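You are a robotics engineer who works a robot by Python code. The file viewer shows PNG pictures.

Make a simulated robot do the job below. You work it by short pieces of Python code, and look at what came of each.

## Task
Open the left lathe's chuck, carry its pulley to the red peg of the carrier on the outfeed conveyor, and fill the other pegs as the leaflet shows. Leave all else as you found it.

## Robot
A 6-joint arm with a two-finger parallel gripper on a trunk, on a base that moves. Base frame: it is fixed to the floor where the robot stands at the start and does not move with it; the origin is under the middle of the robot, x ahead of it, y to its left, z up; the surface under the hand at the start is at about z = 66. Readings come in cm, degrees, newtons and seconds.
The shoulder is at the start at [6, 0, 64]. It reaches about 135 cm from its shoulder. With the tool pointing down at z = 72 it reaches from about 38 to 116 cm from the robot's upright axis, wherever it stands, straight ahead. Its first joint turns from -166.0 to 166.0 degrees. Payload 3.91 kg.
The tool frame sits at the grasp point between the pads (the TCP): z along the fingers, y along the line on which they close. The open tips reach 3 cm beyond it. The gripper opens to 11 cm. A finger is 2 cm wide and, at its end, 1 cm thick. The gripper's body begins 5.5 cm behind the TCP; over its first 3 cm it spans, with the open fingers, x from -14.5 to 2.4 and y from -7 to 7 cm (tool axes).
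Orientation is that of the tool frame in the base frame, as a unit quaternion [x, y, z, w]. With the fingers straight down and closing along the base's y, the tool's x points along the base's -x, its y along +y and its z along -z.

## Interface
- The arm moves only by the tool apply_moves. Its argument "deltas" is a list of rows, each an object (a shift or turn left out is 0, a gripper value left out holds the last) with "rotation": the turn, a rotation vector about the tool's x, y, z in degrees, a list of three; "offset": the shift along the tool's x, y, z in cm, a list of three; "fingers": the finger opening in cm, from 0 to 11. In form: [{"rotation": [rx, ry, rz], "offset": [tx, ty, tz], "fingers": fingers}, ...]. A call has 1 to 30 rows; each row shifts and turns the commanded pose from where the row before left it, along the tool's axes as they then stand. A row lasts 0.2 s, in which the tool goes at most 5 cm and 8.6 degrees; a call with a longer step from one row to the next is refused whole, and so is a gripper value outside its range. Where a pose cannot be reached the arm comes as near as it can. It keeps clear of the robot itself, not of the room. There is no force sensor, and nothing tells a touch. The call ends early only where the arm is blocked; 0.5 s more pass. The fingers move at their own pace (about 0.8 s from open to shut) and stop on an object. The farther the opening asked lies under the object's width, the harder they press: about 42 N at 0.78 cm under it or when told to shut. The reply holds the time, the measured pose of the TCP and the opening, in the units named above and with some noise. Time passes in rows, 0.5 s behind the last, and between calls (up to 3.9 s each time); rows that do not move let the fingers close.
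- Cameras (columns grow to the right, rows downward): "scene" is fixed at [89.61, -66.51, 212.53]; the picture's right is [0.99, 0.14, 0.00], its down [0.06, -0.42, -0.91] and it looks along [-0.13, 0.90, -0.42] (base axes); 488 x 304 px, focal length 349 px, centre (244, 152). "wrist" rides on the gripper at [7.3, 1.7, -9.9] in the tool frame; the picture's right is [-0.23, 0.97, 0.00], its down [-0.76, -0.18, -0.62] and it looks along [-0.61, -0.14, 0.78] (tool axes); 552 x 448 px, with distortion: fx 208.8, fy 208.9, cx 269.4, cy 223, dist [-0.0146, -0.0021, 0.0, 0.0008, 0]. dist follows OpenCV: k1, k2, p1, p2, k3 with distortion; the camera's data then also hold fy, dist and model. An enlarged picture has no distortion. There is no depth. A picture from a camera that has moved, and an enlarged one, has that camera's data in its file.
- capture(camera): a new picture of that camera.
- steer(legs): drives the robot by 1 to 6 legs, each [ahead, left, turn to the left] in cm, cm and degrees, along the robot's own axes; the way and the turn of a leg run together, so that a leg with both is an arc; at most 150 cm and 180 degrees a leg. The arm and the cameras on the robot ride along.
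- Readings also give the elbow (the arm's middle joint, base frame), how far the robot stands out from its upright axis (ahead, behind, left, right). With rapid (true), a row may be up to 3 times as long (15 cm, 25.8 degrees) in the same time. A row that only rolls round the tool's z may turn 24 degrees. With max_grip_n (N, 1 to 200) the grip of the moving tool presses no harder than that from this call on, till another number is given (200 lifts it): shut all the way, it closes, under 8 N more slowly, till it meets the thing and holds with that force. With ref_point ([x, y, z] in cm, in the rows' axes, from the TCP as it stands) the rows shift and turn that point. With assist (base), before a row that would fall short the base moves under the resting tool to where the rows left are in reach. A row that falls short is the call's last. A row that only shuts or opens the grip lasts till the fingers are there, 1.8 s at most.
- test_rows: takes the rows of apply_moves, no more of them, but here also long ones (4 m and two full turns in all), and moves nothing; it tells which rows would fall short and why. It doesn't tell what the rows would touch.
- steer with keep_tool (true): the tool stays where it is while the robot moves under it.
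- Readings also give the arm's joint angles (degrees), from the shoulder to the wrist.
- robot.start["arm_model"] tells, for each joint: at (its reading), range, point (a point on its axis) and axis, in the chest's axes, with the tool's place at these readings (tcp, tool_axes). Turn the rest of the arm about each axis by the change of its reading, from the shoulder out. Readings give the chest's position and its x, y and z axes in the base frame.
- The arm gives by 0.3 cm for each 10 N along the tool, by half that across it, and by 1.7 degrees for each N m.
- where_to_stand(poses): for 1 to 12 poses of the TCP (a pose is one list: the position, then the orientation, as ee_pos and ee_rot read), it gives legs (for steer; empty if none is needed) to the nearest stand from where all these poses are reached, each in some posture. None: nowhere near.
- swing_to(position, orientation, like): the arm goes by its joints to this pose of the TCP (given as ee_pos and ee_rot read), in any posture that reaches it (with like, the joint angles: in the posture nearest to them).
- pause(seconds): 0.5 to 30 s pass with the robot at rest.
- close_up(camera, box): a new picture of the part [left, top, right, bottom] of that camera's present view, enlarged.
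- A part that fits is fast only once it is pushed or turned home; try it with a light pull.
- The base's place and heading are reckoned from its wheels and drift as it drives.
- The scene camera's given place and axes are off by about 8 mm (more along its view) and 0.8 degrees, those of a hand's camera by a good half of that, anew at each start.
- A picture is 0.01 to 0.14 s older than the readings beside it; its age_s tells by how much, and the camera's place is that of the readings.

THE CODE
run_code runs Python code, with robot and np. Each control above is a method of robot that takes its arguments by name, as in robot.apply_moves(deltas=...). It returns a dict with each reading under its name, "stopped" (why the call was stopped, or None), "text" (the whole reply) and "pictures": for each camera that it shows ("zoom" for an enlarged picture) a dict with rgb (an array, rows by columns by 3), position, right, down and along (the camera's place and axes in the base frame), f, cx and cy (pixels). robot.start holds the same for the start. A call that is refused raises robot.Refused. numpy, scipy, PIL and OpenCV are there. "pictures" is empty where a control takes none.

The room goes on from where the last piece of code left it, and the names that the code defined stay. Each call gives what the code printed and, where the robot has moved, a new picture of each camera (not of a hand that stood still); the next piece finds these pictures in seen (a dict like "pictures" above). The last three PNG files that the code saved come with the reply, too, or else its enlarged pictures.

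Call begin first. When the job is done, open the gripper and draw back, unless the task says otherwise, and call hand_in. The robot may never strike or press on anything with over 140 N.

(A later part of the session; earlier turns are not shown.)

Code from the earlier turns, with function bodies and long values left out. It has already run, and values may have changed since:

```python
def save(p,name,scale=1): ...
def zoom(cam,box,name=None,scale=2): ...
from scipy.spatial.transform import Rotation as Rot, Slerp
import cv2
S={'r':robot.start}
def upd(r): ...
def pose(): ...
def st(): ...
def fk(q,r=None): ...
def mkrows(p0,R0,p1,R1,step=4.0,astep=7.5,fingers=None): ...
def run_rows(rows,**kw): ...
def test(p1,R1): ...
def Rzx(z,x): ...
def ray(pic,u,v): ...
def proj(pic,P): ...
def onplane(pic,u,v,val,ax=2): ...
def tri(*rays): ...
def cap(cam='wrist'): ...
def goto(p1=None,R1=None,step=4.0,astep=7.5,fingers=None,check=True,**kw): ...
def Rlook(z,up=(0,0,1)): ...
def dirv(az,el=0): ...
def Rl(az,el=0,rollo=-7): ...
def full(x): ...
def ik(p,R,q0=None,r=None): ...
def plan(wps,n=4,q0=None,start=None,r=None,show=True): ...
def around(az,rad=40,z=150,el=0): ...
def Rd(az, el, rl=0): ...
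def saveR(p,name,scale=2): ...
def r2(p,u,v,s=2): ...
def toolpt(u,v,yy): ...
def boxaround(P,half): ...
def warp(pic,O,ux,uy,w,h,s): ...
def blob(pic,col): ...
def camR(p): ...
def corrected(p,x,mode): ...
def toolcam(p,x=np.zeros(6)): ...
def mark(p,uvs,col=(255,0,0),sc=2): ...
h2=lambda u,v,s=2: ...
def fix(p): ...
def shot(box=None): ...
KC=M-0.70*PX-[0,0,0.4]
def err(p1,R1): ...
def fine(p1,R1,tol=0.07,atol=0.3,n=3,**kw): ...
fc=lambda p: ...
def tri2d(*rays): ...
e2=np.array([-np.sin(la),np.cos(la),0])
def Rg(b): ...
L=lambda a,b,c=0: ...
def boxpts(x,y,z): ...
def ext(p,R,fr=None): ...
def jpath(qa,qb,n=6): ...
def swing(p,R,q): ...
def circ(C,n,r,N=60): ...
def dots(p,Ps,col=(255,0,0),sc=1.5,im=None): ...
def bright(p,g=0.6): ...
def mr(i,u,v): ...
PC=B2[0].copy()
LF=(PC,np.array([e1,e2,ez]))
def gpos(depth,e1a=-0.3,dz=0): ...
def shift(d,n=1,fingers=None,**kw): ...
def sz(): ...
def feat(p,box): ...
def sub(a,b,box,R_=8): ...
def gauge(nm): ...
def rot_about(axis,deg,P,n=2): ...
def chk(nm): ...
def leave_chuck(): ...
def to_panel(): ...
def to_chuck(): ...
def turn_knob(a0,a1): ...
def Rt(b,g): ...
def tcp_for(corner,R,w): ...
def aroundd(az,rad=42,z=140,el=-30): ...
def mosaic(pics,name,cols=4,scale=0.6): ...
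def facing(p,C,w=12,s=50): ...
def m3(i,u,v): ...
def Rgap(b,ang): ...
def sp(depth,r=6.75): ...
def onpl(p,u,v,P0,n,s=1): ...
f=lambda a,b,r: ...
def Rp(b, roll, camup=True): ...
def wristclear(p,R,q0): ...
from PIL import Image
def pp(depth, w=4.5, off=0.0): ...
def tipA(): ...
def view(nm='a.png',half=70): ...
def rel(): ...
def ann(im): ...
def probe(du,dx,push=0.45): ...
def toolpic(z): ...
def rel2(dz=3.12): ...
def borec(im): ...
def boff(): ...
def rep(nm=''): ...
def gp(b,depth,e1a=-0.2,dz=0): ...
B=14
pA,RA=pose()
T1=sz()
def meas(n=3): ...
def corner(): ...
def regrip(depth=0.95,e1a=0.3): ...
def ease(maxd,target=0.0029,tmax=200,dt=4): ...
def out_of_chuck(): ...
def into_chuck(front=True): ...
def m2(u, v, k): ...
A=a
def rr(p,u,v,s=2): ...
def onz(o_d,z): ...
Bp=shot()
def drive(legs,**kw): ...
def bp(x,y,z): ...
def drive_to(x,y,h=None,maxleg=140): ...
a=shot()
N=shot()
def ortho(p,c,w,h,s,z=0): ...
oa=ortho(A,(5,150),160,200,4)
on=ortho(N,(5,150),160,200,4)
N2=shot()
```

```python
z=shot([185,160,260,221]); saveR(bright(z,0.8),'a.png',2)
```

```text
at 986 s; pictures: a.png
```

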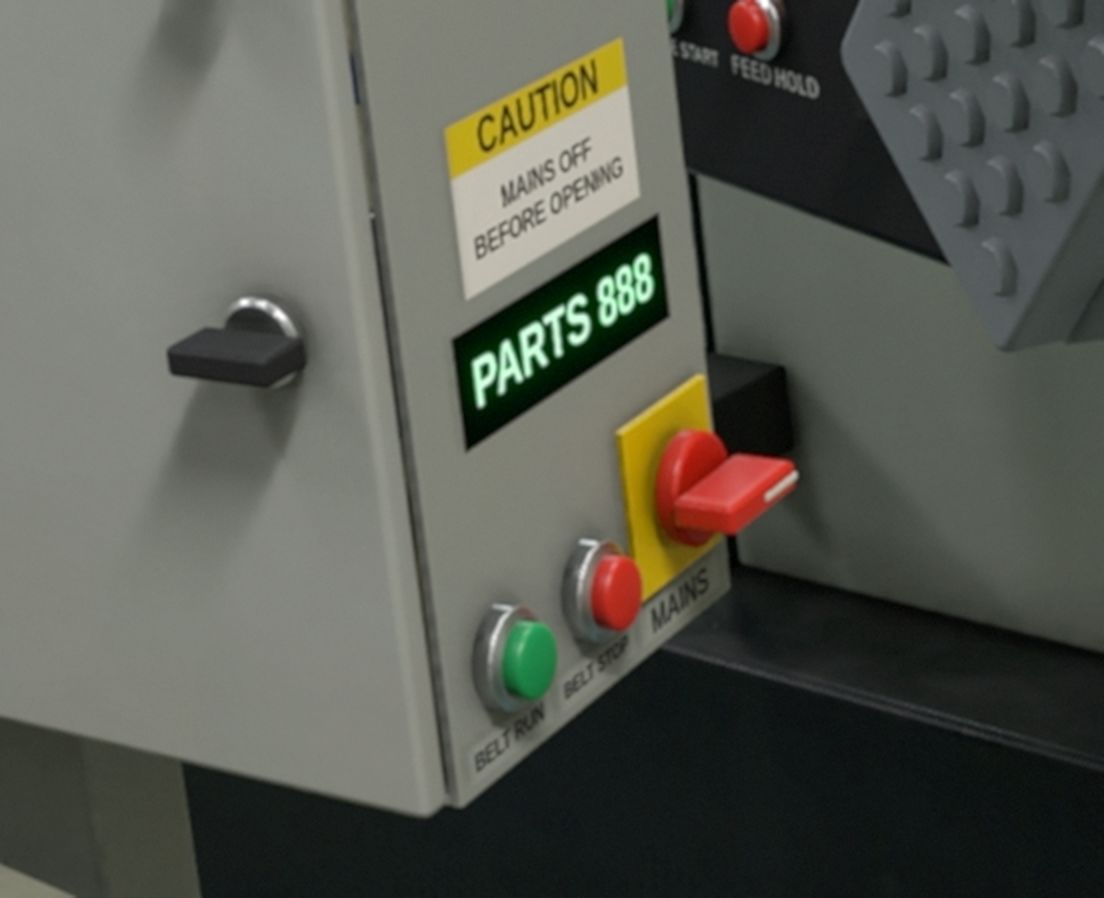

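```python
goto(bp(-3,-45,140),Rd(-92,-65))
drive_to(7,205,0)
N=shot(); im=cv2.resize(bright(N,0.8)['rgb'],None,fx=2,fy=2,interpolation=cv2.INTER_CUBIC)
for x in (3-30.5,3+30.5):
    for z_ in (0,35): im=dots(N,np.array([[x,y,z_] for y in range(0,170,3)]),col=(255,0,0) if z_==0 else (255,255,0),sc=2,im=im)
Image.fromarray(im[::-1,::-1]).save('a.png')
```

```text
[7.6, 206.77, -1.1] stopped in leg 1: the robot was blocked (the scanner: something stands in the base's way); the commanded pose is now the measured one 994.6
at 995 s; pictures: scene, wrist, a.png
```

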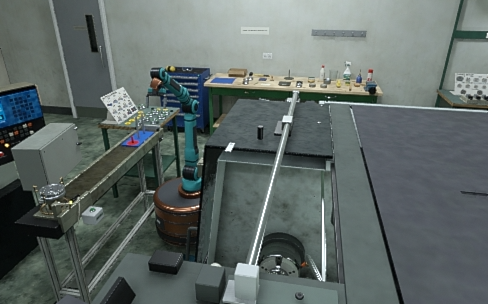

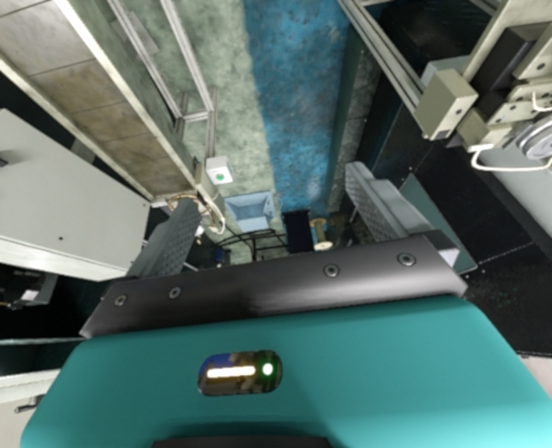

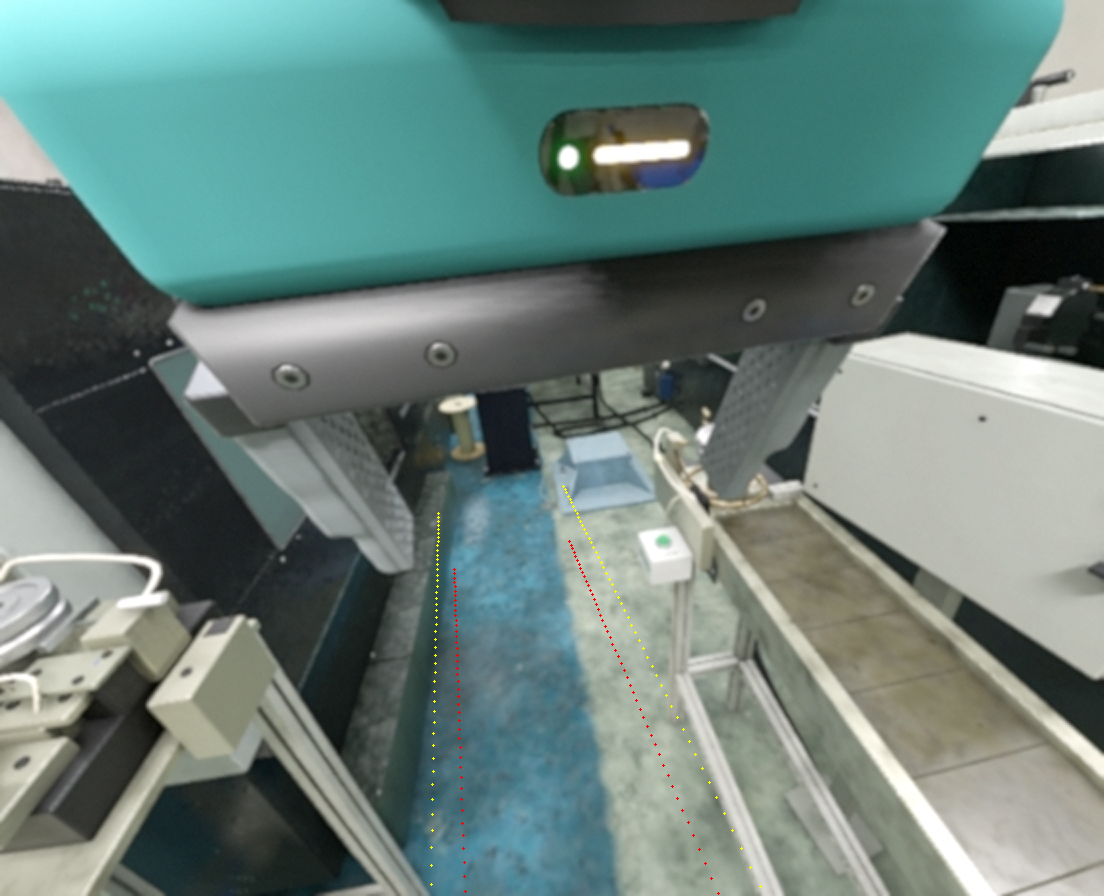

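```python
def floor_reg(pa,pb,c,w,h,s=3,search=15,angs=np.arange(-5,5.01,0.25),z=0):
    # find pb-frame = Rz(ang)*(P-c)+c+t for a patch of pa's frame
    def hp(im):
        g=cv2.cvtColor(im,cv2.COLOR_RGB2GRAY).astype(np.float32); return cv2.GaussianBlur(g,(0,0),1.5)-cv2.GaussianBlur(g,(0,0),8)
    T=hp(ortho(pa,c,w,h,s,z)); best=None
    for an in angs:
        ca,sa=np.cos(np.radians(an)),np.sin(np.radians(an))
        im,_=warp(pb,np.array([c[0],c[1],z],float),np.array([ca,sa,0]),np.array([sa,-ca,0]),w+2*search,h+2*search,s)
        M=cv2.matchTemplate(hp(im),T,cv2.TM_CCOEFF_NORMED); _,mx,_,(x,y)=cv2.minMaxLoc(M)
        t=(x/s-search)*np.array([ca,sa])+(y/s-search)*np.array([sa,-ca])
        if best is None or mx>best[0]: best=(mx,an,t)
    return best
print(floor_reg(Bp,N,(5,100),45,40),floor_reg(A,N,(5,120),45,20))
Image.fromarray(np.hstack([ortho(Bp,(5,100),140,160,4),ortho(N,(5,100),140,160,4)])).save('b.png')
save(zoom('scene',[110,130,250,250]),'a.png',2)
```

```text
(0.6679208874702454, np.float64(-3.75), array([1.54, 8.25])) (0.46955588459968567, np.float64(-5.0), array([ 0.08, -6.7 ]))
at 995 s; pictures: b.png, a.png
```

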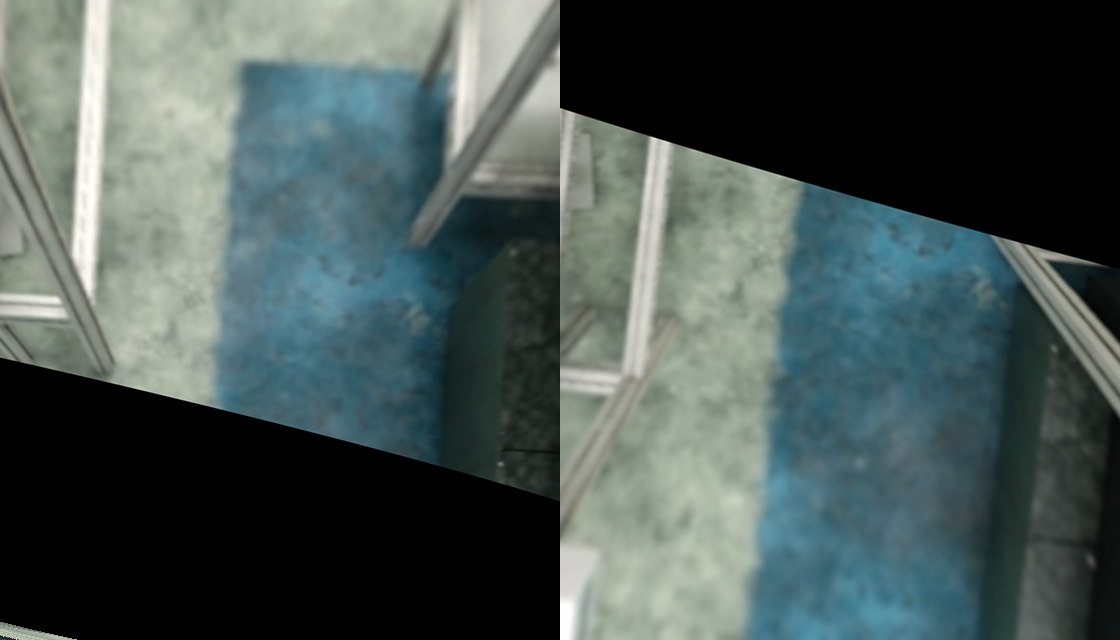

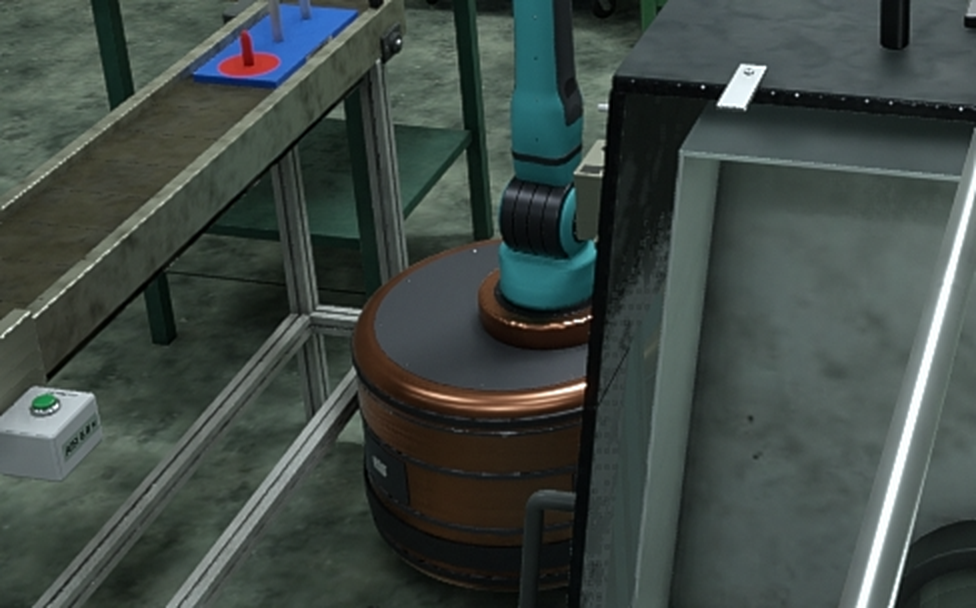

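```python
OD={'ang':-3.75,'c':np.array([5,100.]),'t':np.array([1.54,8.25])}
def rz2(a): a=np.radians(a); return np.array([[np.cos(a),-np.sin(a)],[np.sin(a),np.cos(a)]])
def t2o(P): return rz2(OD['ang'])@(np.array(P[:2],float)-OD['c'])+OD['c']+OD['t']
def o2t(P): return rz2(-OD['ang'])@(np.array(P[:2],float)-OD['c']-OD['t'])+OD['c']
def where(): b=S['r']['robot x, y, heading']; print('true base',o2t(b).round(1),round(b[2]-OD['ang'],1))
def drive_true(x,y,h=None): r=drive_to(*t2o((x,y)),None if h is None else h+OD['ang']); where(); return r
drive_true(6,190,0)
drive_true(4,160,0)
N=shot(); r_=floor_reg(Bp,N,(5,90),45,20,angs=np.arange(-6,0,0.25)); print(r_)
im=cv2.resize(bright(N,0.8)['rgb'],None,fx=2,fy=2,interpolation=cv2.INTER_CUBIC)
for x in (2-30.5,2+30.5):
    for z_ in (0,35): im=dots(N,np.array([[*t2o((x,y)),z_] for y in range(0,130,3)]),col=(255,0,0) if z_==0 else (255,255,0),sc=2,im=im)
Image.fromarray(im[::-1,::-1]).save('a.png')
```

```text
[13.24, 198.28, -3.8] None 996.2
true base [  5.8 190.3] -0.0
[9.42, 167.75, -3.7] None 998.6
true base [  4.  159.6] 0.0
(0.40345174074172974, np.float64(-0.25), array([ -1.73, -14.99]))
at 999 s; pictures: scene, wrist, a.png
```

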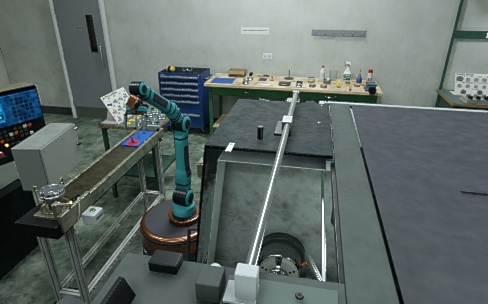

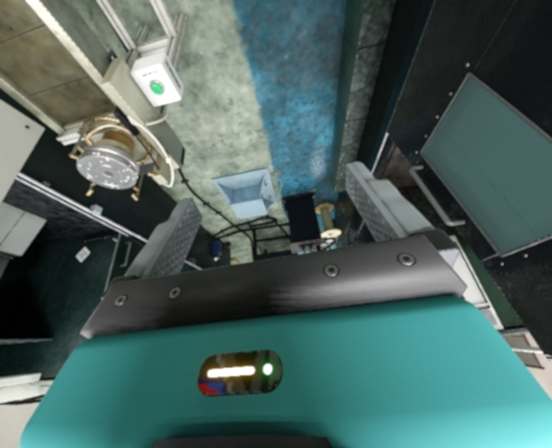

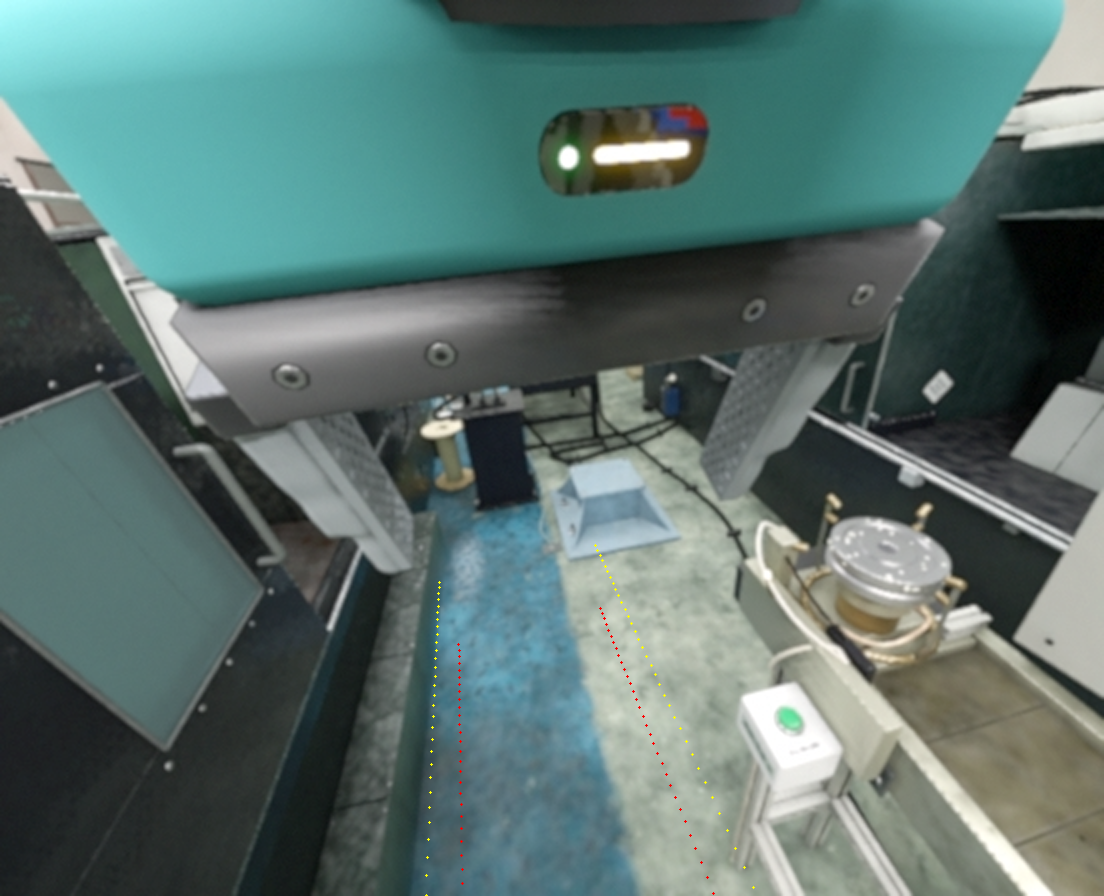

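```python
drive_true(2,115,0); drive_true(1,60,0); drive_true(0,5,0)
goto(bp(-22,-40,140),Rd(-125,-30)); st()
N=shot(); saveR(bright(N,0.7),'a.png',2)
```

```text
[4.27, 123.29, -4.0] None 1001.3
true base [  1.8 114.9] -0.2
[0.36, 67.76, -3.1] None 1004.6
true base [ 1.5 59.2] 0.6
[-5.3, 13.27, -4.2] None 1008.0
true base [-0.6  4.4] -0.5
t 1010.7 pos [-30.31, -24.93, 140.11] rot [0.769, 0.4, -0.442, 0.231] w 10.99 
 q [127.8, -19.6, 0.0, 82.6, 7.5, 57.6, -7.5] base [-5.3, 13.28, -4.2] elbow [11.28, 24.08, 121.25] out [30.5, 30.5, 30.5, 45.9] stopped None
at 1011 s; pictures: scene, wrist, a.png
```

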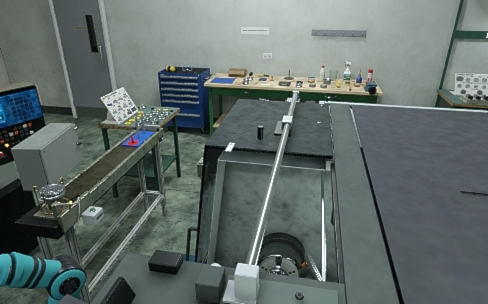

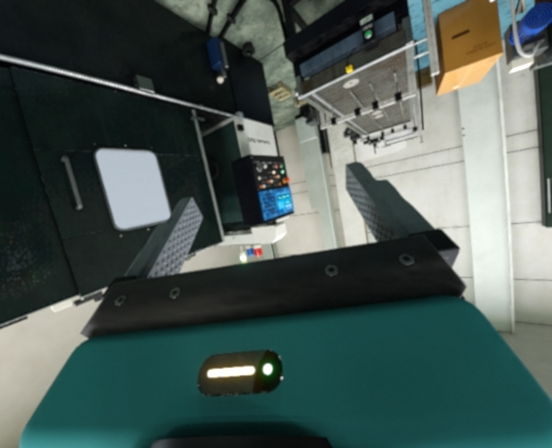

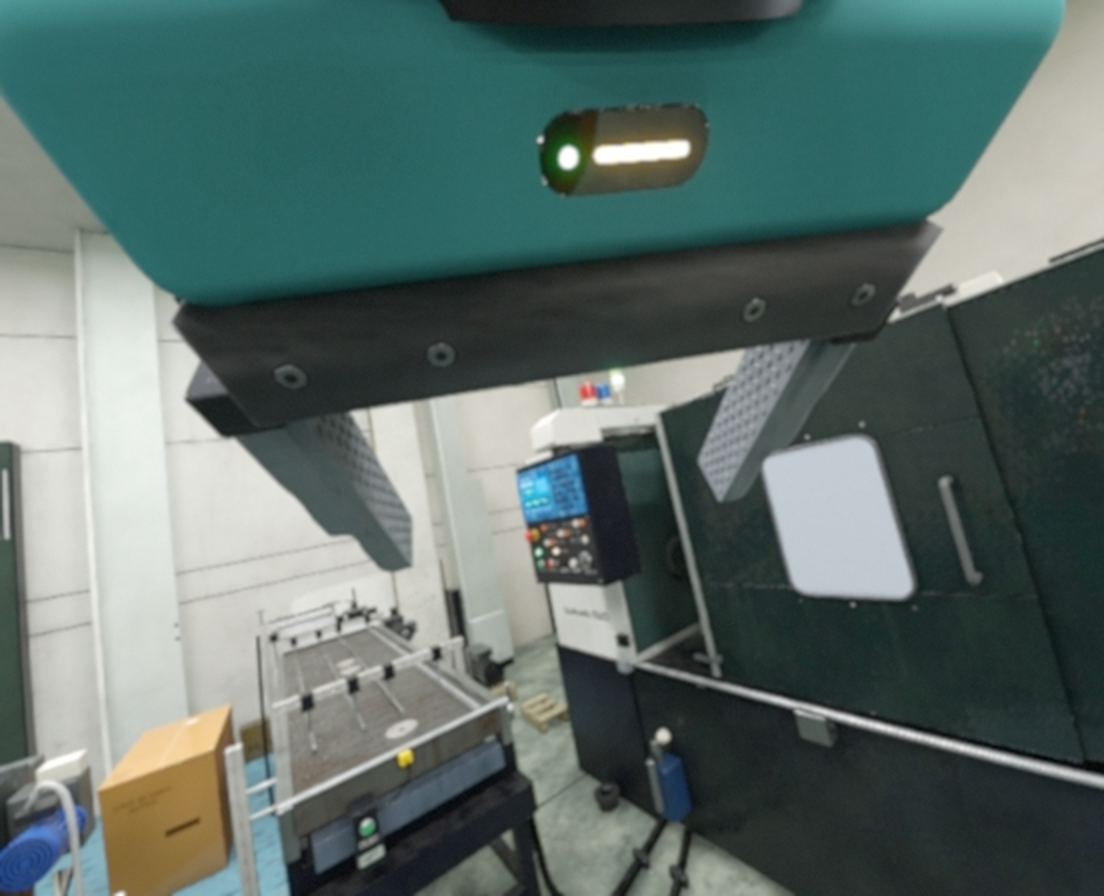

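```python
wps=[(bp(-20,-70,145),Rd(-130,-32)),(bp(-15,-100,142),Rd(-140,-32))]
plan(wps,n=2)
for w in wps: goto(*w)
N=shot(); saveR(bright(N,0.7),'a.png',2)
```

```text
[113.  -7.  69. -10.  60.  10.] err 0.0 elbow [  2.  15. 124.] wrist [-20. -26. 153.]
[106.  10.  46. -18.  68.  18.] err 0.0 elbow [ -5.  -1. 122.] wrist [-19. -42. 156.]
-
[ 99.  34.   9. -26.  82.  21.] err 1.3 elbow [ -8. -23. 110.] wrist [-16. -57. 153.]
[ 96.  41.   9. -34.  71.  30.] err 8.8 elbow [ -7. -29. 106.] wrist [-13. -67. 145.]
-
Traceback (most recent call last):
  File "code144", line 3, in <module>
    for w in wps: goto(*w)
                  ~~~~^^^^
  File "code6", line 8, in goto
    if 'every row is in reach' not in t: raise Exception(t)
                                         ^^^^^^^^^^^^^^^^^^
Exception: would fall short: row 4, 5, 6, 7, 8 (row 4: the arm is stretched; short by 2.7 cm and 1.0 degrees; no clear posture reaches the last pose from here; it does with the base 0.0 cm ahead and -45.0 to the left; with assist the robot looks for a place from which the rows are in reach)
at 1013 s; pictures: scene, wrist
```

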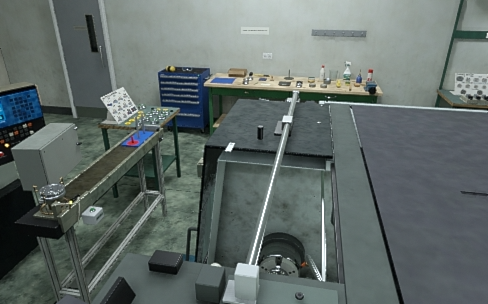

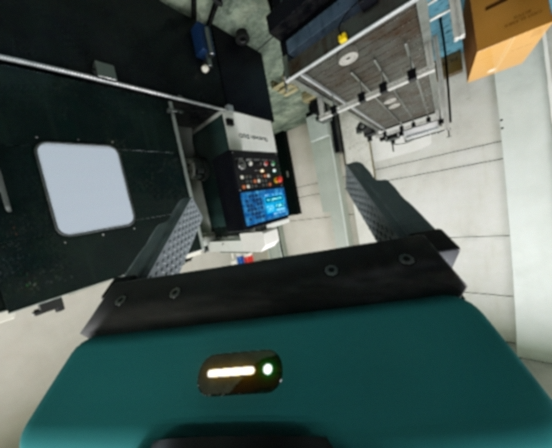

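```python
wps=[(bp(-8,-85,132),Rd(-130,-25)),(bp(-3,-100,125),Rd(-130,-22))]
plan(wps,n=2)
for w in wps:
    try: goto(*w)
    except Exception as e: print(e)
N=shot(); saveR(bright(N,0.7),'a.png',2)
```

```text
[ 98.  11.  55. -28.  59.  29.] err 0.0 elbow [ -3.  -3. 121.] wrist [-13. -49. 148.]
[ 92.  14.  59. -39.  53.  41.] err 0.0 elbow [ -2.  -6. 120.] wrist [ -8. -57. 141.]
-
[ 90.  21.  54. -43.  52.  45.] err 0.0 elbow [ -1. -13. 118.] wrist [ -5. -64. 137.]
[ 88.  29.  45. -45.  52.  47.] err 0.0 elbow [ -1. -20. 114.] wrist [ -3. -72. 133.]
-
at 1017 s; pictures: scene, wrist, a.png
```

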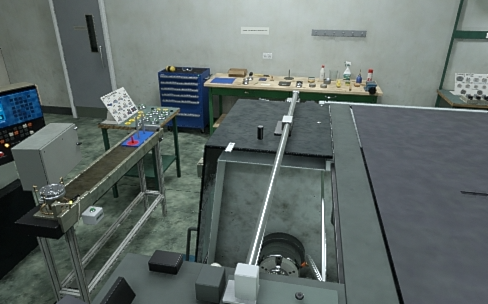

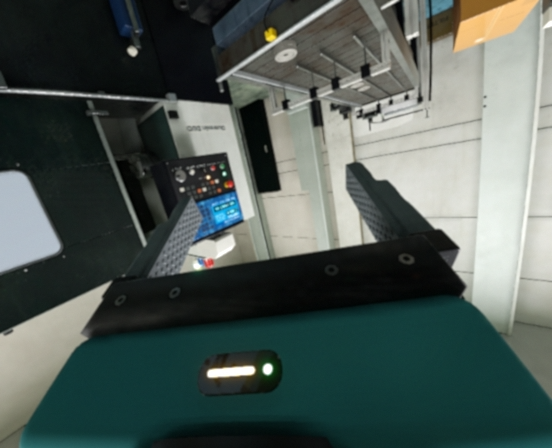

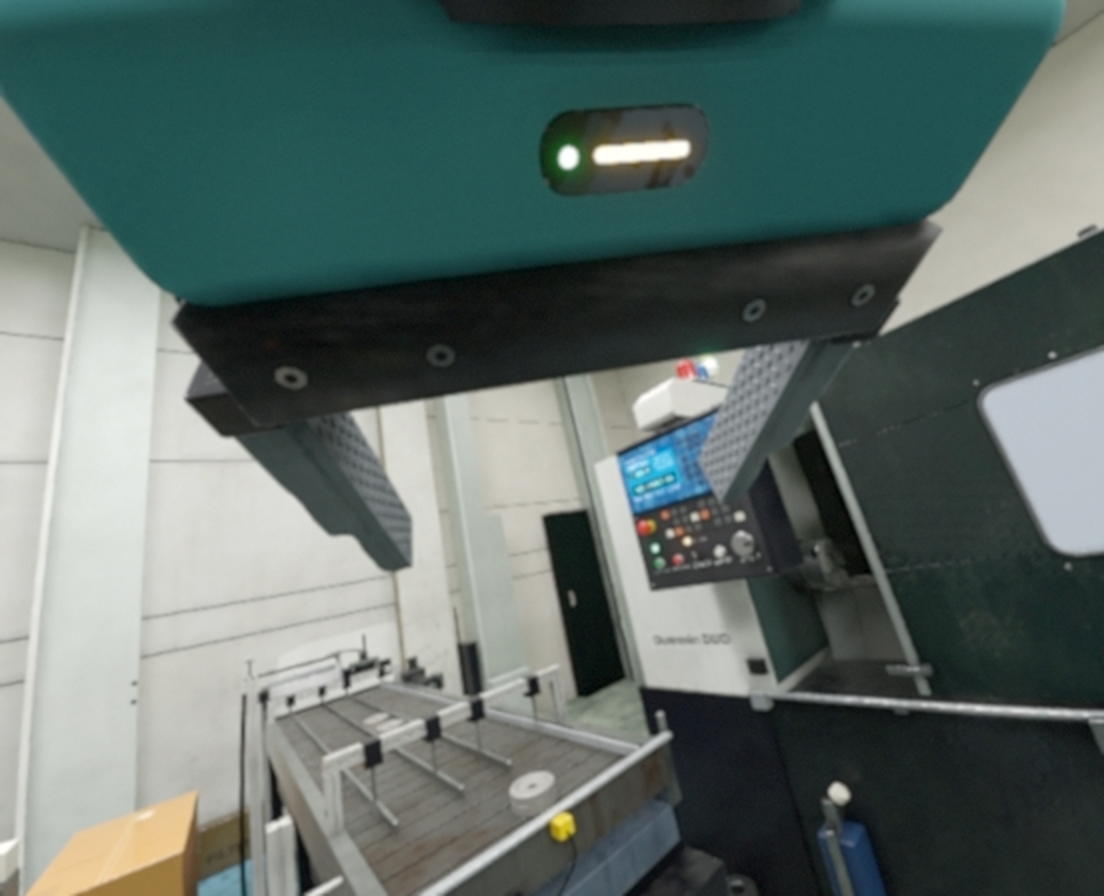

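```python
z=shot([115,143,170,188]); z2=shot([165,145,240,206])
mosaic([bright(z,0.45)['rgb'][::-1,::-1],bright(z2,0.7)['rgb'][::-1,::-1]],'a.png',2,1.4)
```

```text
at 1017 s; pictures: a.png
```

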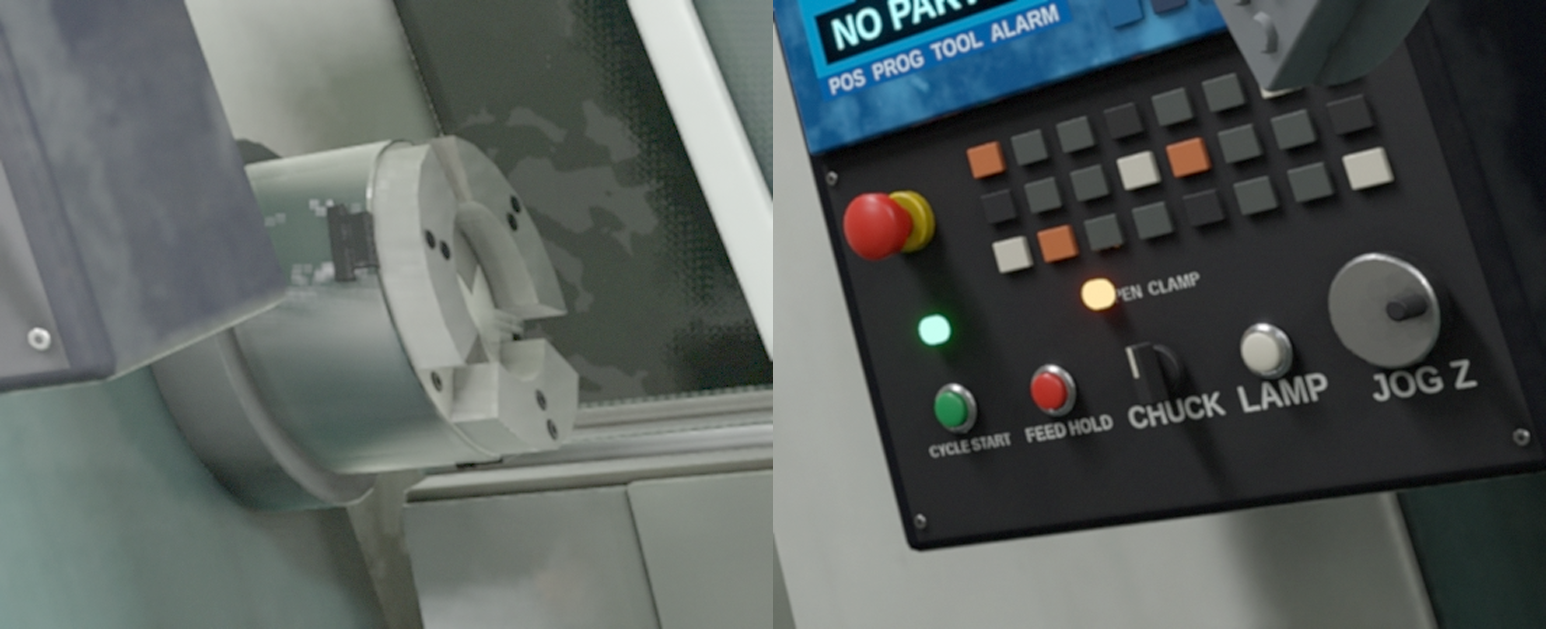

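```python
for w in [(bp(-8,-85,132),Rd(-130,-25)),(bp(-15,-60,140),Rd(-120,-30)),(bp(-3,-45,140),Rd(-92,-40)),(bp(20,-32,135),Rd(-45,-35)),(bp(31,-12,125),Rd(-19,-30)),(bp(42,8,120),Rd(-4,-30))]: goto(*w)
print({k:v for k,v in S['r'].items() if k not in('text','pictures')})
```

```text
{'stopped': None, 't': 1031.5, 'ee_pos': [37.38, 18.41, 119.86], 'ee_rot': [0.031, 0.865, -0.019, 0.5], 'width': 10.99, 'joint angles': [-24.5, -37.4, 0.0, 115.1, -28.4, 48.3, 32.3], 'elbow': [-29.62, 1.58, 113.77], "joints allow a turn about the tool's z of": [140.0, -200.0], 'robot x, y, heading': [-5.3, 13.28, -4.2], 'stands out': [45.2, 33.0, 30.5, 30.5], 'chest position': [0.8, 12.73, 63.9], 'chest axes': [[0.9972, -0.0753, -0.0001], [0.0753, 0.9972, 0.0005], [0.0001, -0.0005, 1.0]]}
at 1032 s; pictures: scene, wrist
```

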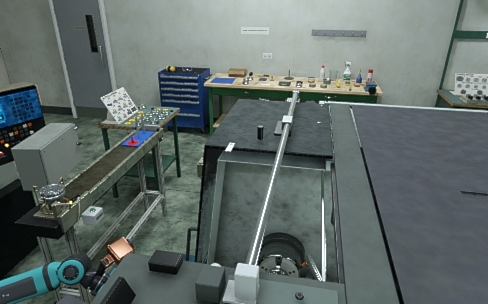

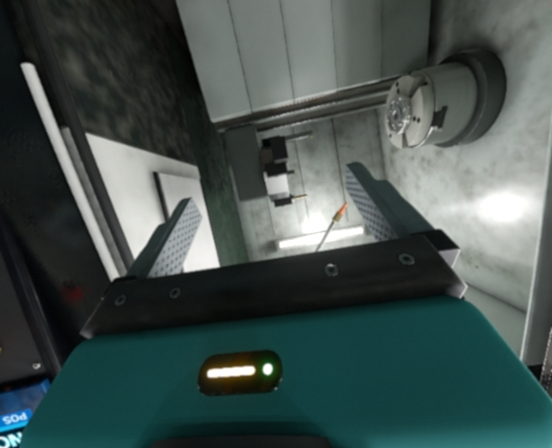

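```python
FR={'R':Rot.from_euler('z',3.75,degrees=True)}
FR['t']=np.r_[o2t((0,0)),0]
S['raw']=S['r']
def conv(r):
    q=dict(r); R,t=FR['R'],FR['t']
    for k in ['ee_pos','elbow','chest position']: q[k]=(R.apply(r[k])+t).round(3).tolist()
    q['ee_rot']=(R*Rot.from_quat(r['ee_rot'])).as_quat().round(4).tolist()
    q['chest axes']=R.apply(np.array(r['chest axes'])).round(5).tolist()
    b=r['robot x, y, heading']; P=R.apply([b[0],b[1],0])+t
    q['robot x, y, heading']=[round(P[0],2),round(P[1],2),round((b[2]+R.as_euler('zyx',degrees=True)[0]+180)%360-180,2)]
    return q
def upd(r):
    if 'ee_pos' in r: S['raw']=r; S['r']=conv(r); return S['r']
    return r
def convpic(p):
    p=dict(p); R,t=FR['R'],FR['t']
    p['position']=R.apply(p['position'])+t
    for k in ['right','down','along']: p[k]=R.apply(p[k])
    return p
def cap(cam='wrist'):
    p=robot.capture(camera=cam)['pictures'][cam]
    return convpic(p) if cam=='wrist' else p
def shot0(box=None):
    r=S['r']
    p=convpic(robot.close_up(camera='wrist',box=[int(round(b)) for b in box])['pictures']['zoom']) if box is not None else cap()
    p=dict(p); p['ee']=np.array(r['ee_pos'],float); p['eR']=Rot.from_quat(r['ee_rot']); p['q']=r['joint angles']; p['base']=r['robot x, y, heading']
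    return p
def swing(p,R,q):
    p=FR['R'].inv().apply(np.array(p,float)-FR['t']); R=FR['R'].inv()*R
    r=upd(robot.swing_to(position=[float(v) for v in p],orientation=[float(v) for v in R.as_quat()],like=[float(v) for v in q]))
    if r['stopped']: print('STOPPED',r['stopped'])
    return r
def refit(Pm,Pt):
    # Pm: points as measured in the present frame, Pt: where they truly are
    Pm,Pt=np.array(Pm,float)[:,:2],np.array(Pt,float)[:,:2]
    a,b=Pm-Pm.mean(0),Pt-Pt.mean(0)
    an=np.arctan2(np.sum(a[:,0]*b[:,1]-a[:,1]*b[:,0]),np.sum(a*b)) if len(Pm)>1 else 0
    dR=Rot.from_euler('z',an); dt=np.r_[Pt.mean(0),0]-dR.apply(np.r_[Pm.mean(0),0])
    FR['R']=dR*FR['R']; FR['t']=dR.apply(FR['t'])+dt; upd(S['raw'])
    print('refit: turn %.2f'%np.degrees(an),'res',(dR.apply(np.c_[Pm,np.zeros(len(Pm))])[:,:2]+dt[:2]-Pt).round(2).tolist(),'base',S['r']['robot x, y, heading'])
upd(S['raw']); st()
drive_to(0,0.5,0)
goto([42,8,120],Rd(0,-30)); z1=shot(boxaround(PC,30))
goto([55,20,125],Rd(15,-55)); z2=shot(boxaround(PC,35))
goto([42,8,120],Rd(0,-30)); to_panel(); z3=shot(boxaround(KC,45))
goto([22,-30,122],Rd(-25,-12)); z4=shot(boxaround(KC,45))
mosaic([dots(bright(z),[P],sc=1) for z,P in [(z1,PC),(z2,PC),(z3,KC),(z4,KC)]],'a.png',2,1)
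```

```text
t 1031.5 pos [41.65, 12.369, 119.86] rot [0.0027, 0.8657, -0.0026, 0.5005] w 10.99 
 q [-24.5, -37.4, 0.0, 115.1, -28.4, 48.3, 32.3] base [np.float64(-0.6), np.float64(4.46), np.float64(-0.45)] elbow [-24.106, -8.807, 113.77] out [45.2, 33.0, 30.5, 30.5] stopped None
[np.float64(0.42), np.float64(0.67), np.float64(-0.25)] None 1032.7
at 1048 s; pictures: scene, wrist, a.png
```

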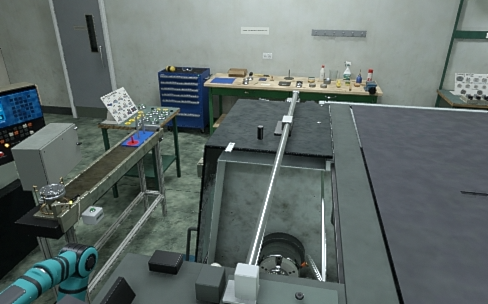

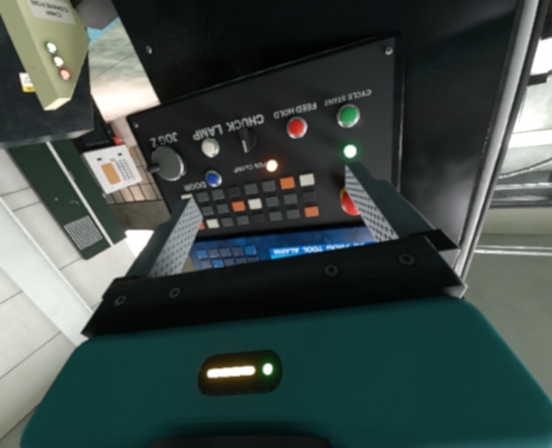

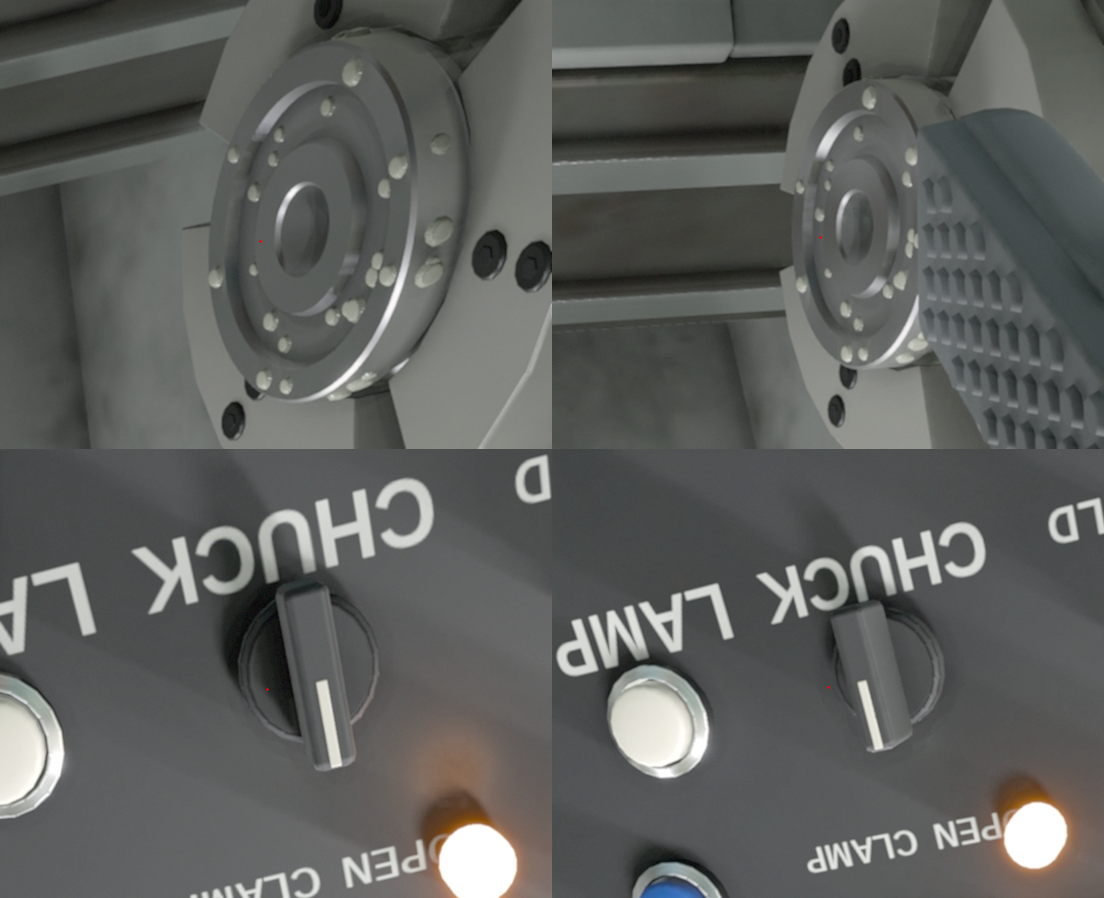

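```python
Pa=tri(ray(z1,301,229),ray(z2,854-552,227)); Pb=tri(ray(z3,321,681-449),ray(z4,862-552,681-449))
print(Pa,Pb,PC,KC)
refit([Pa[0],Pb[0]],[PC-e2*0.14,KC])
```

```text
(array([ 87.68,  42.28, 105.13]), [0.06, 0.06]) (array([ 40.43, -43.12, 118.58]), [0.01, 0.01]) [ 88.18  41.43 105.07] [ 40.49 -44.23 118.54]
refit: turn -0.19 res [[-0.08, -0.14], [0.08, 0.14]] base [np.float64(0.7), np.float64(-0.17), np.float64(-0.44)]
at 1048 s; pictures: none, as the robot has not moved
```

```python
into_chuck(); st(); print(S['r']['chest axes'])
z=shot(boxaround(PC,110))
im=dots(z,np.vstack([circ(PC-e2*0.14,e2,1.1),circ(PC-e2*0.14,e2,4.5)]),sc=2); Image.fromarray(im).save('a.png')
```

```text
err [-0.03 -0.07 -0.04] [-0.04 -0.32 -0.04] w 10.99
t 1068.0 pos [86.994, 37.827, 105.11] rot [-0.698, 0.1154, -0.1114, 0.6979] w 10.99 
 q [-14.6, 18.3, 0.0, 90.6, -78.1, -59.4, -22.2] base [np.float64(0.7), np.float64(-0.17), np.float64(-0.44)] elbow [28.561, 5.466, 118.92] out [92.7, 30.5, 41.9, 30.5] stopped None
[[0.99995, -0.00672, -0.0044], [0.00672, 0.99995, -0.001], [0.00445, 0.00098, 1.0]]
at 1068 s; pictures: scene, wrist, a.png
```

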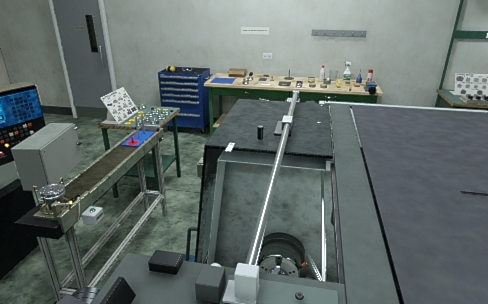

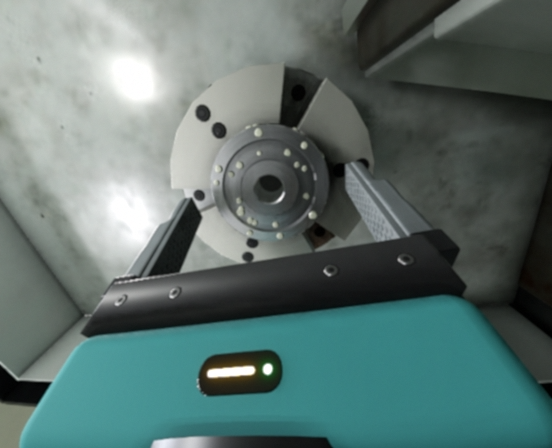

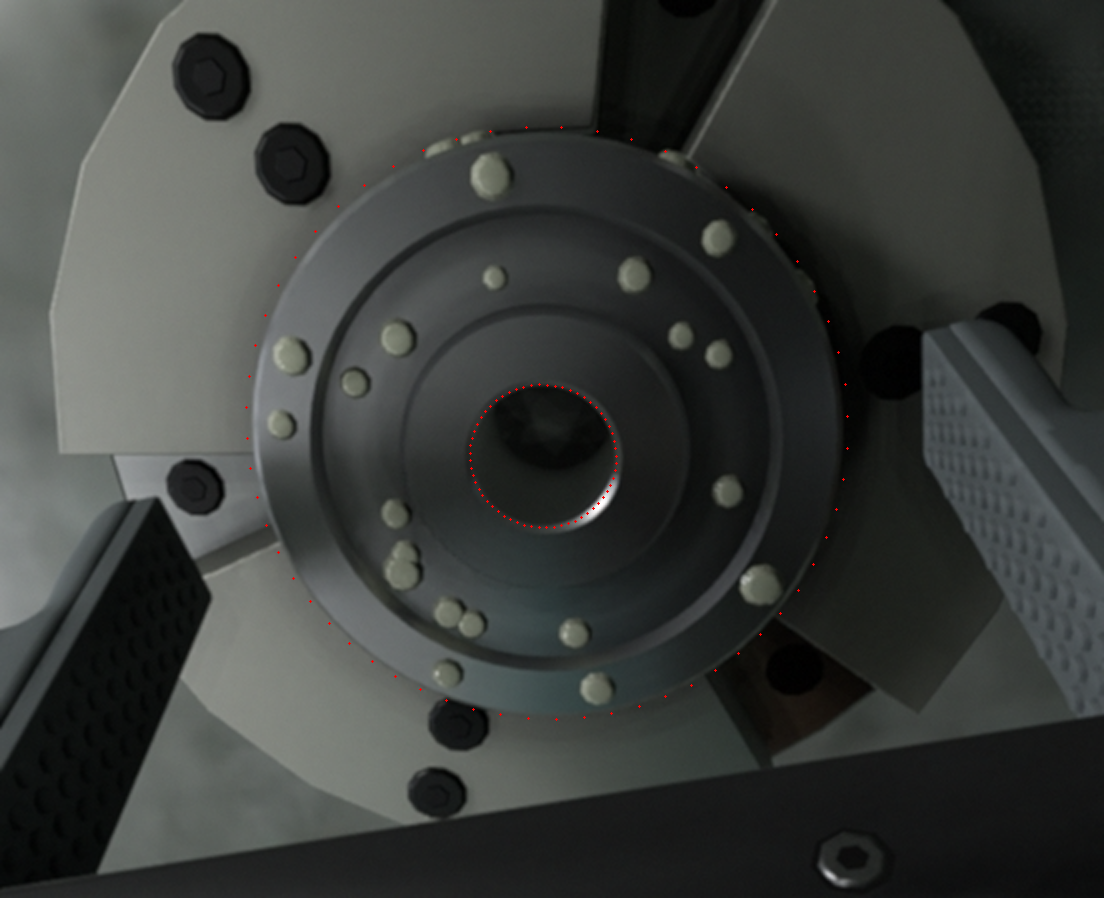

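```python
def tilt(): return S['r']['chest axes'][2][1]
def ease(maxd,target=0.0027,tmax=60,dt=4,first=0.7,log=False):
    p0=pose()[0]; t0=S['r']['t']
    shift(-e2*first,3); s=first; L_=[]
    while True:
        d=-(pose()[0]-p0)@e2; tl=tilt(); L_.append((round(d,2),round(tl*1e4)))
        if d>maxd or S['r']['width']<8.8 or S['r']['stopped'] or S['r']['t']-t0>tmax: break
        if tl<target-0.00005 and s-d<0.95: shift(-e2*0.06,1); s+=0.06
        upd(robot.pause(seconds=dt))
    print('ease: t %.0f s %.2f d %.2f'%(S['r']['t']-t0,s,d),'w',S['r']['width'],L_ if log else L_[-1])
    if S['r']['width']>8.8: shift(e2*max(0,s-d-0.1),2)
    return d
TQ=sz()
regrip(0.95,0.0); ease(0.55,log=True)
regrip(0.95,-0.3); ease(0.55,log=True)
upd(robot.apply_moves(deltas=[{'fingers':11}])); goto(gp(B,-0.6),Rg(B),step=1)
T3=sz(); print(sub(TQ,T3,(270,195,305,226)),sub(T1,T3,(270,205,305,226),R_=12),sub(T1,T3,(350,180,445,226)))
mosaic([TQ,T3],'a.png',2,1.2)
```

```text
grip [-1.06  0.94  0.07] 8.98 [0.00473, 0.0012]
ease: t 22 s 0.94 d 0.59 w 8.97 [(np.float64(0.01), 24), (np.float64(-0.05), 27), (np.float64(0.16), 25), (np.float64(0.29), 24), (np.float64(0.28), 25), (np.float64(0.59), 23)]
grip [-1.22  0.9  -0.03] 9.01 [0.00503, 0.00131]
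ease: t 40 s 1.24 d 0.64 w 9.0 [(np.float64(0.03), 21), (np.float64(-0.08), 24), (np.float64(0.15), 23), (np.float64(0.25), 20), (np.float64(0.42), 18), (np.float64(0.51), 18), (np.float64(0.52), 20), (np.float64(0.52), 20), (np.float64(0.55), 22), (np.float64(0.64), 23)]
[-0.81  0.94] [-0.85  3.72] [-0.38 -1.48]
at 1139 s; pictures: scene, wrist, a.png
```

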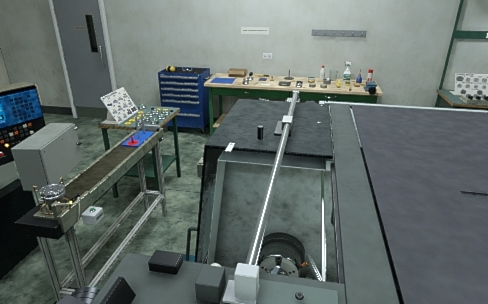

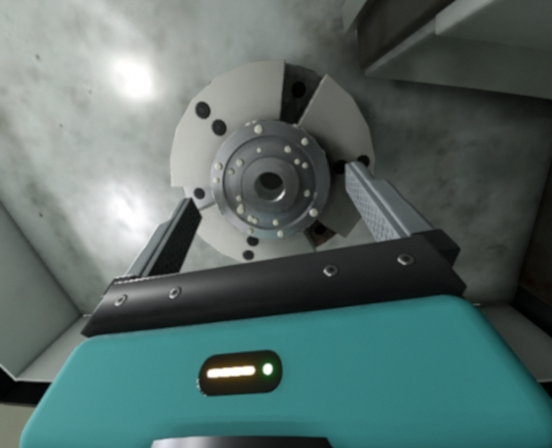

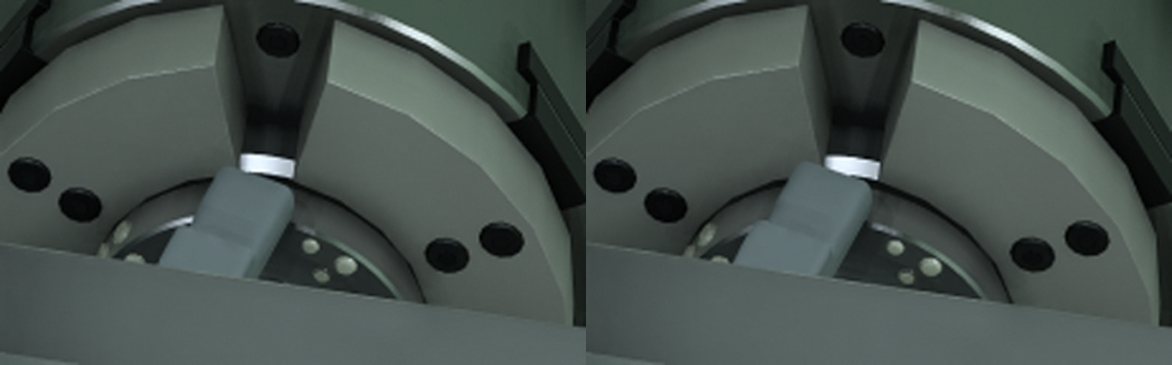

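```python
def row(nm):
    r=S['r']; print(nm,((pose()[0]-pA)@LF[1].T).round(2),r['width'],np.round(np.array(r['chest axes'][2][:2])*1e4),round(r['chest axes'][0][1]*1e4),np.degrees((pose()[1]*RA.inv()).as_rotvec()).round(1),r['joint angles'])
regrip(0.95,-0.1); pA,RA=pose(); row('grip')
upd(robot.pause(seconds=1)); row('wait')
for i in range(9):
    shift(-e2*0.1,1); row('s%d'%(i+1))
for i in range(8):
    upd(robot.pause(seconds=2)); row('p')
```

```text
grip [-1.03  1.14 -0.08] 9.02 [0.00444, 0.00108]
grip [0. 0. 0.] 9.02 [44. 11.] -67 [0. 0. 0.] [-15.7, 18.7, 0.0, 90.0, -77.8, -58.3, -22.5]
wait [0.01 0.   0.  ] 9.02 [44. 12.] -67 [0. 0. 0.] [-15.7, 18.7, 0.0, 90.0, -77.8, -58.3, -22.5]
s1 [0.01 0.   0.  ] 9.02 [44. 12.] -67 [0. 0. 0.] [-15.7, 18.7, 0.0, 90.0, -77.8, -58.3, -22.5]
s2 [ 0.   -0.01  0.  ] 9.02 [44. 14.] -66 [0. 0. 0.] [-15.6, 18.7, 0.0, 90.0, -77.7, -58.4, -22.5]
s3 [-0.01 -0.03  0.  ] 9.02 [42. 15.] -63 [-0.  -0.1  0.1] [-15.6, 18.8, 0.0, 90.0, -77.7, -58.5, -22.5]
s4 [-0.   -0.04  0.  ] 9.02 [41. 17.] -62 [-0.  -0.1  0.1] [-15.5, 18.8, 0.0, 90.0, -77.8, -58.6, -22.5]
s5 [-0.06 -0.18  0.05] 9.02 [43. 19.] -65 [-0.  -0.1  0.1] [-15.5, 18.7, 0.0, 90.1, -77.7, -58.6, -22.5]
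s6 [-0.06 -0.19  0.05] 9.02 [43. 20.] -64 [-0.  -0.1  0.1] [-15.5, 18.7, 0.0, 90.1, -77.7, -58.6, -22.5]
s7 [-0.07 -0.2   0.05] 9.02 [44. 22.] -63 [-0.1 -0.1  0.3] [-15.5, 18.7, 0.0, 90.1, -77.8, -58.7, -22.5]
s8 [-0.07 -0.21  0.05] 9.02 [44. 25.] -63 [-0.1 -0.1  0.3] [-15.4, 18.7, 0.0, 90.1, -77.8, -58.8, -22.5]
s9 [-0.07 -0.23  0.05] 9.01 [43. 27.] -63 [-0.1  0.2  0.3] [-15.4, 18.7, 0.0, 90.1, -77.8, -58.9, -22.5]
p [-0.03 -0.25  0.05] 9.01 [42. 29.] -66 [0.1 0.1 0.4] [-15.3, 18.7, 0.0, 90.0, -77.9, -59.1, -22.4]
p [-0.03 -0.29  0.05] 9.01 [42. 29.] -66 [0.1 0.1 0.4] [-15.3, 18.7, 0.0, 90.1, -77.9, -59.1, -22.4]
p [-0.02 -0.48  0.04] 9.01 [42. 28.] -66 [0.1 0.1 0.4] [-15.3, 18.7, 0.0, 90.1, -77.9, -59.1, -22.4]
p [-0.04 -0.53  0.04] 9.01 [42. 26.] -66 [0.1 0.1 0.4] [-15.3, 18.7, 0.0, 90.1, -77.9, -59.1, -22.4]
p [-0.1  -0.42  0.07] 9.01 [42. 25.] -66 [0.1 0.1 0.4] [-15.3, 18.7, 0.0, 90.1, -77.9, -59.2, -22.4]
p [-0.07 -0.53  0.07] 9.01 [41. 24.] -66 [0.1 0.1 0.4] [-15.2, 18.7, 0.0, 90.2, -77.9, -59.2, -22.5]
p [-0.08 -0.59  0.07] 9.01 [40. 22.] -66 [0.1 0.1 0.4] [-15.2, 18.7, 0.0, 90.2, -77.9, -59.2, -22.5]
p [-0.16 -0.72  0.02] 9.02 [39. 20.] -66 [0.1 0.1 0.4] [-15.2, 18.6, 0.0, 90.2, -78.0, -59.3, -22.4]
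at 1162 s; pictures: scene, wrist
```

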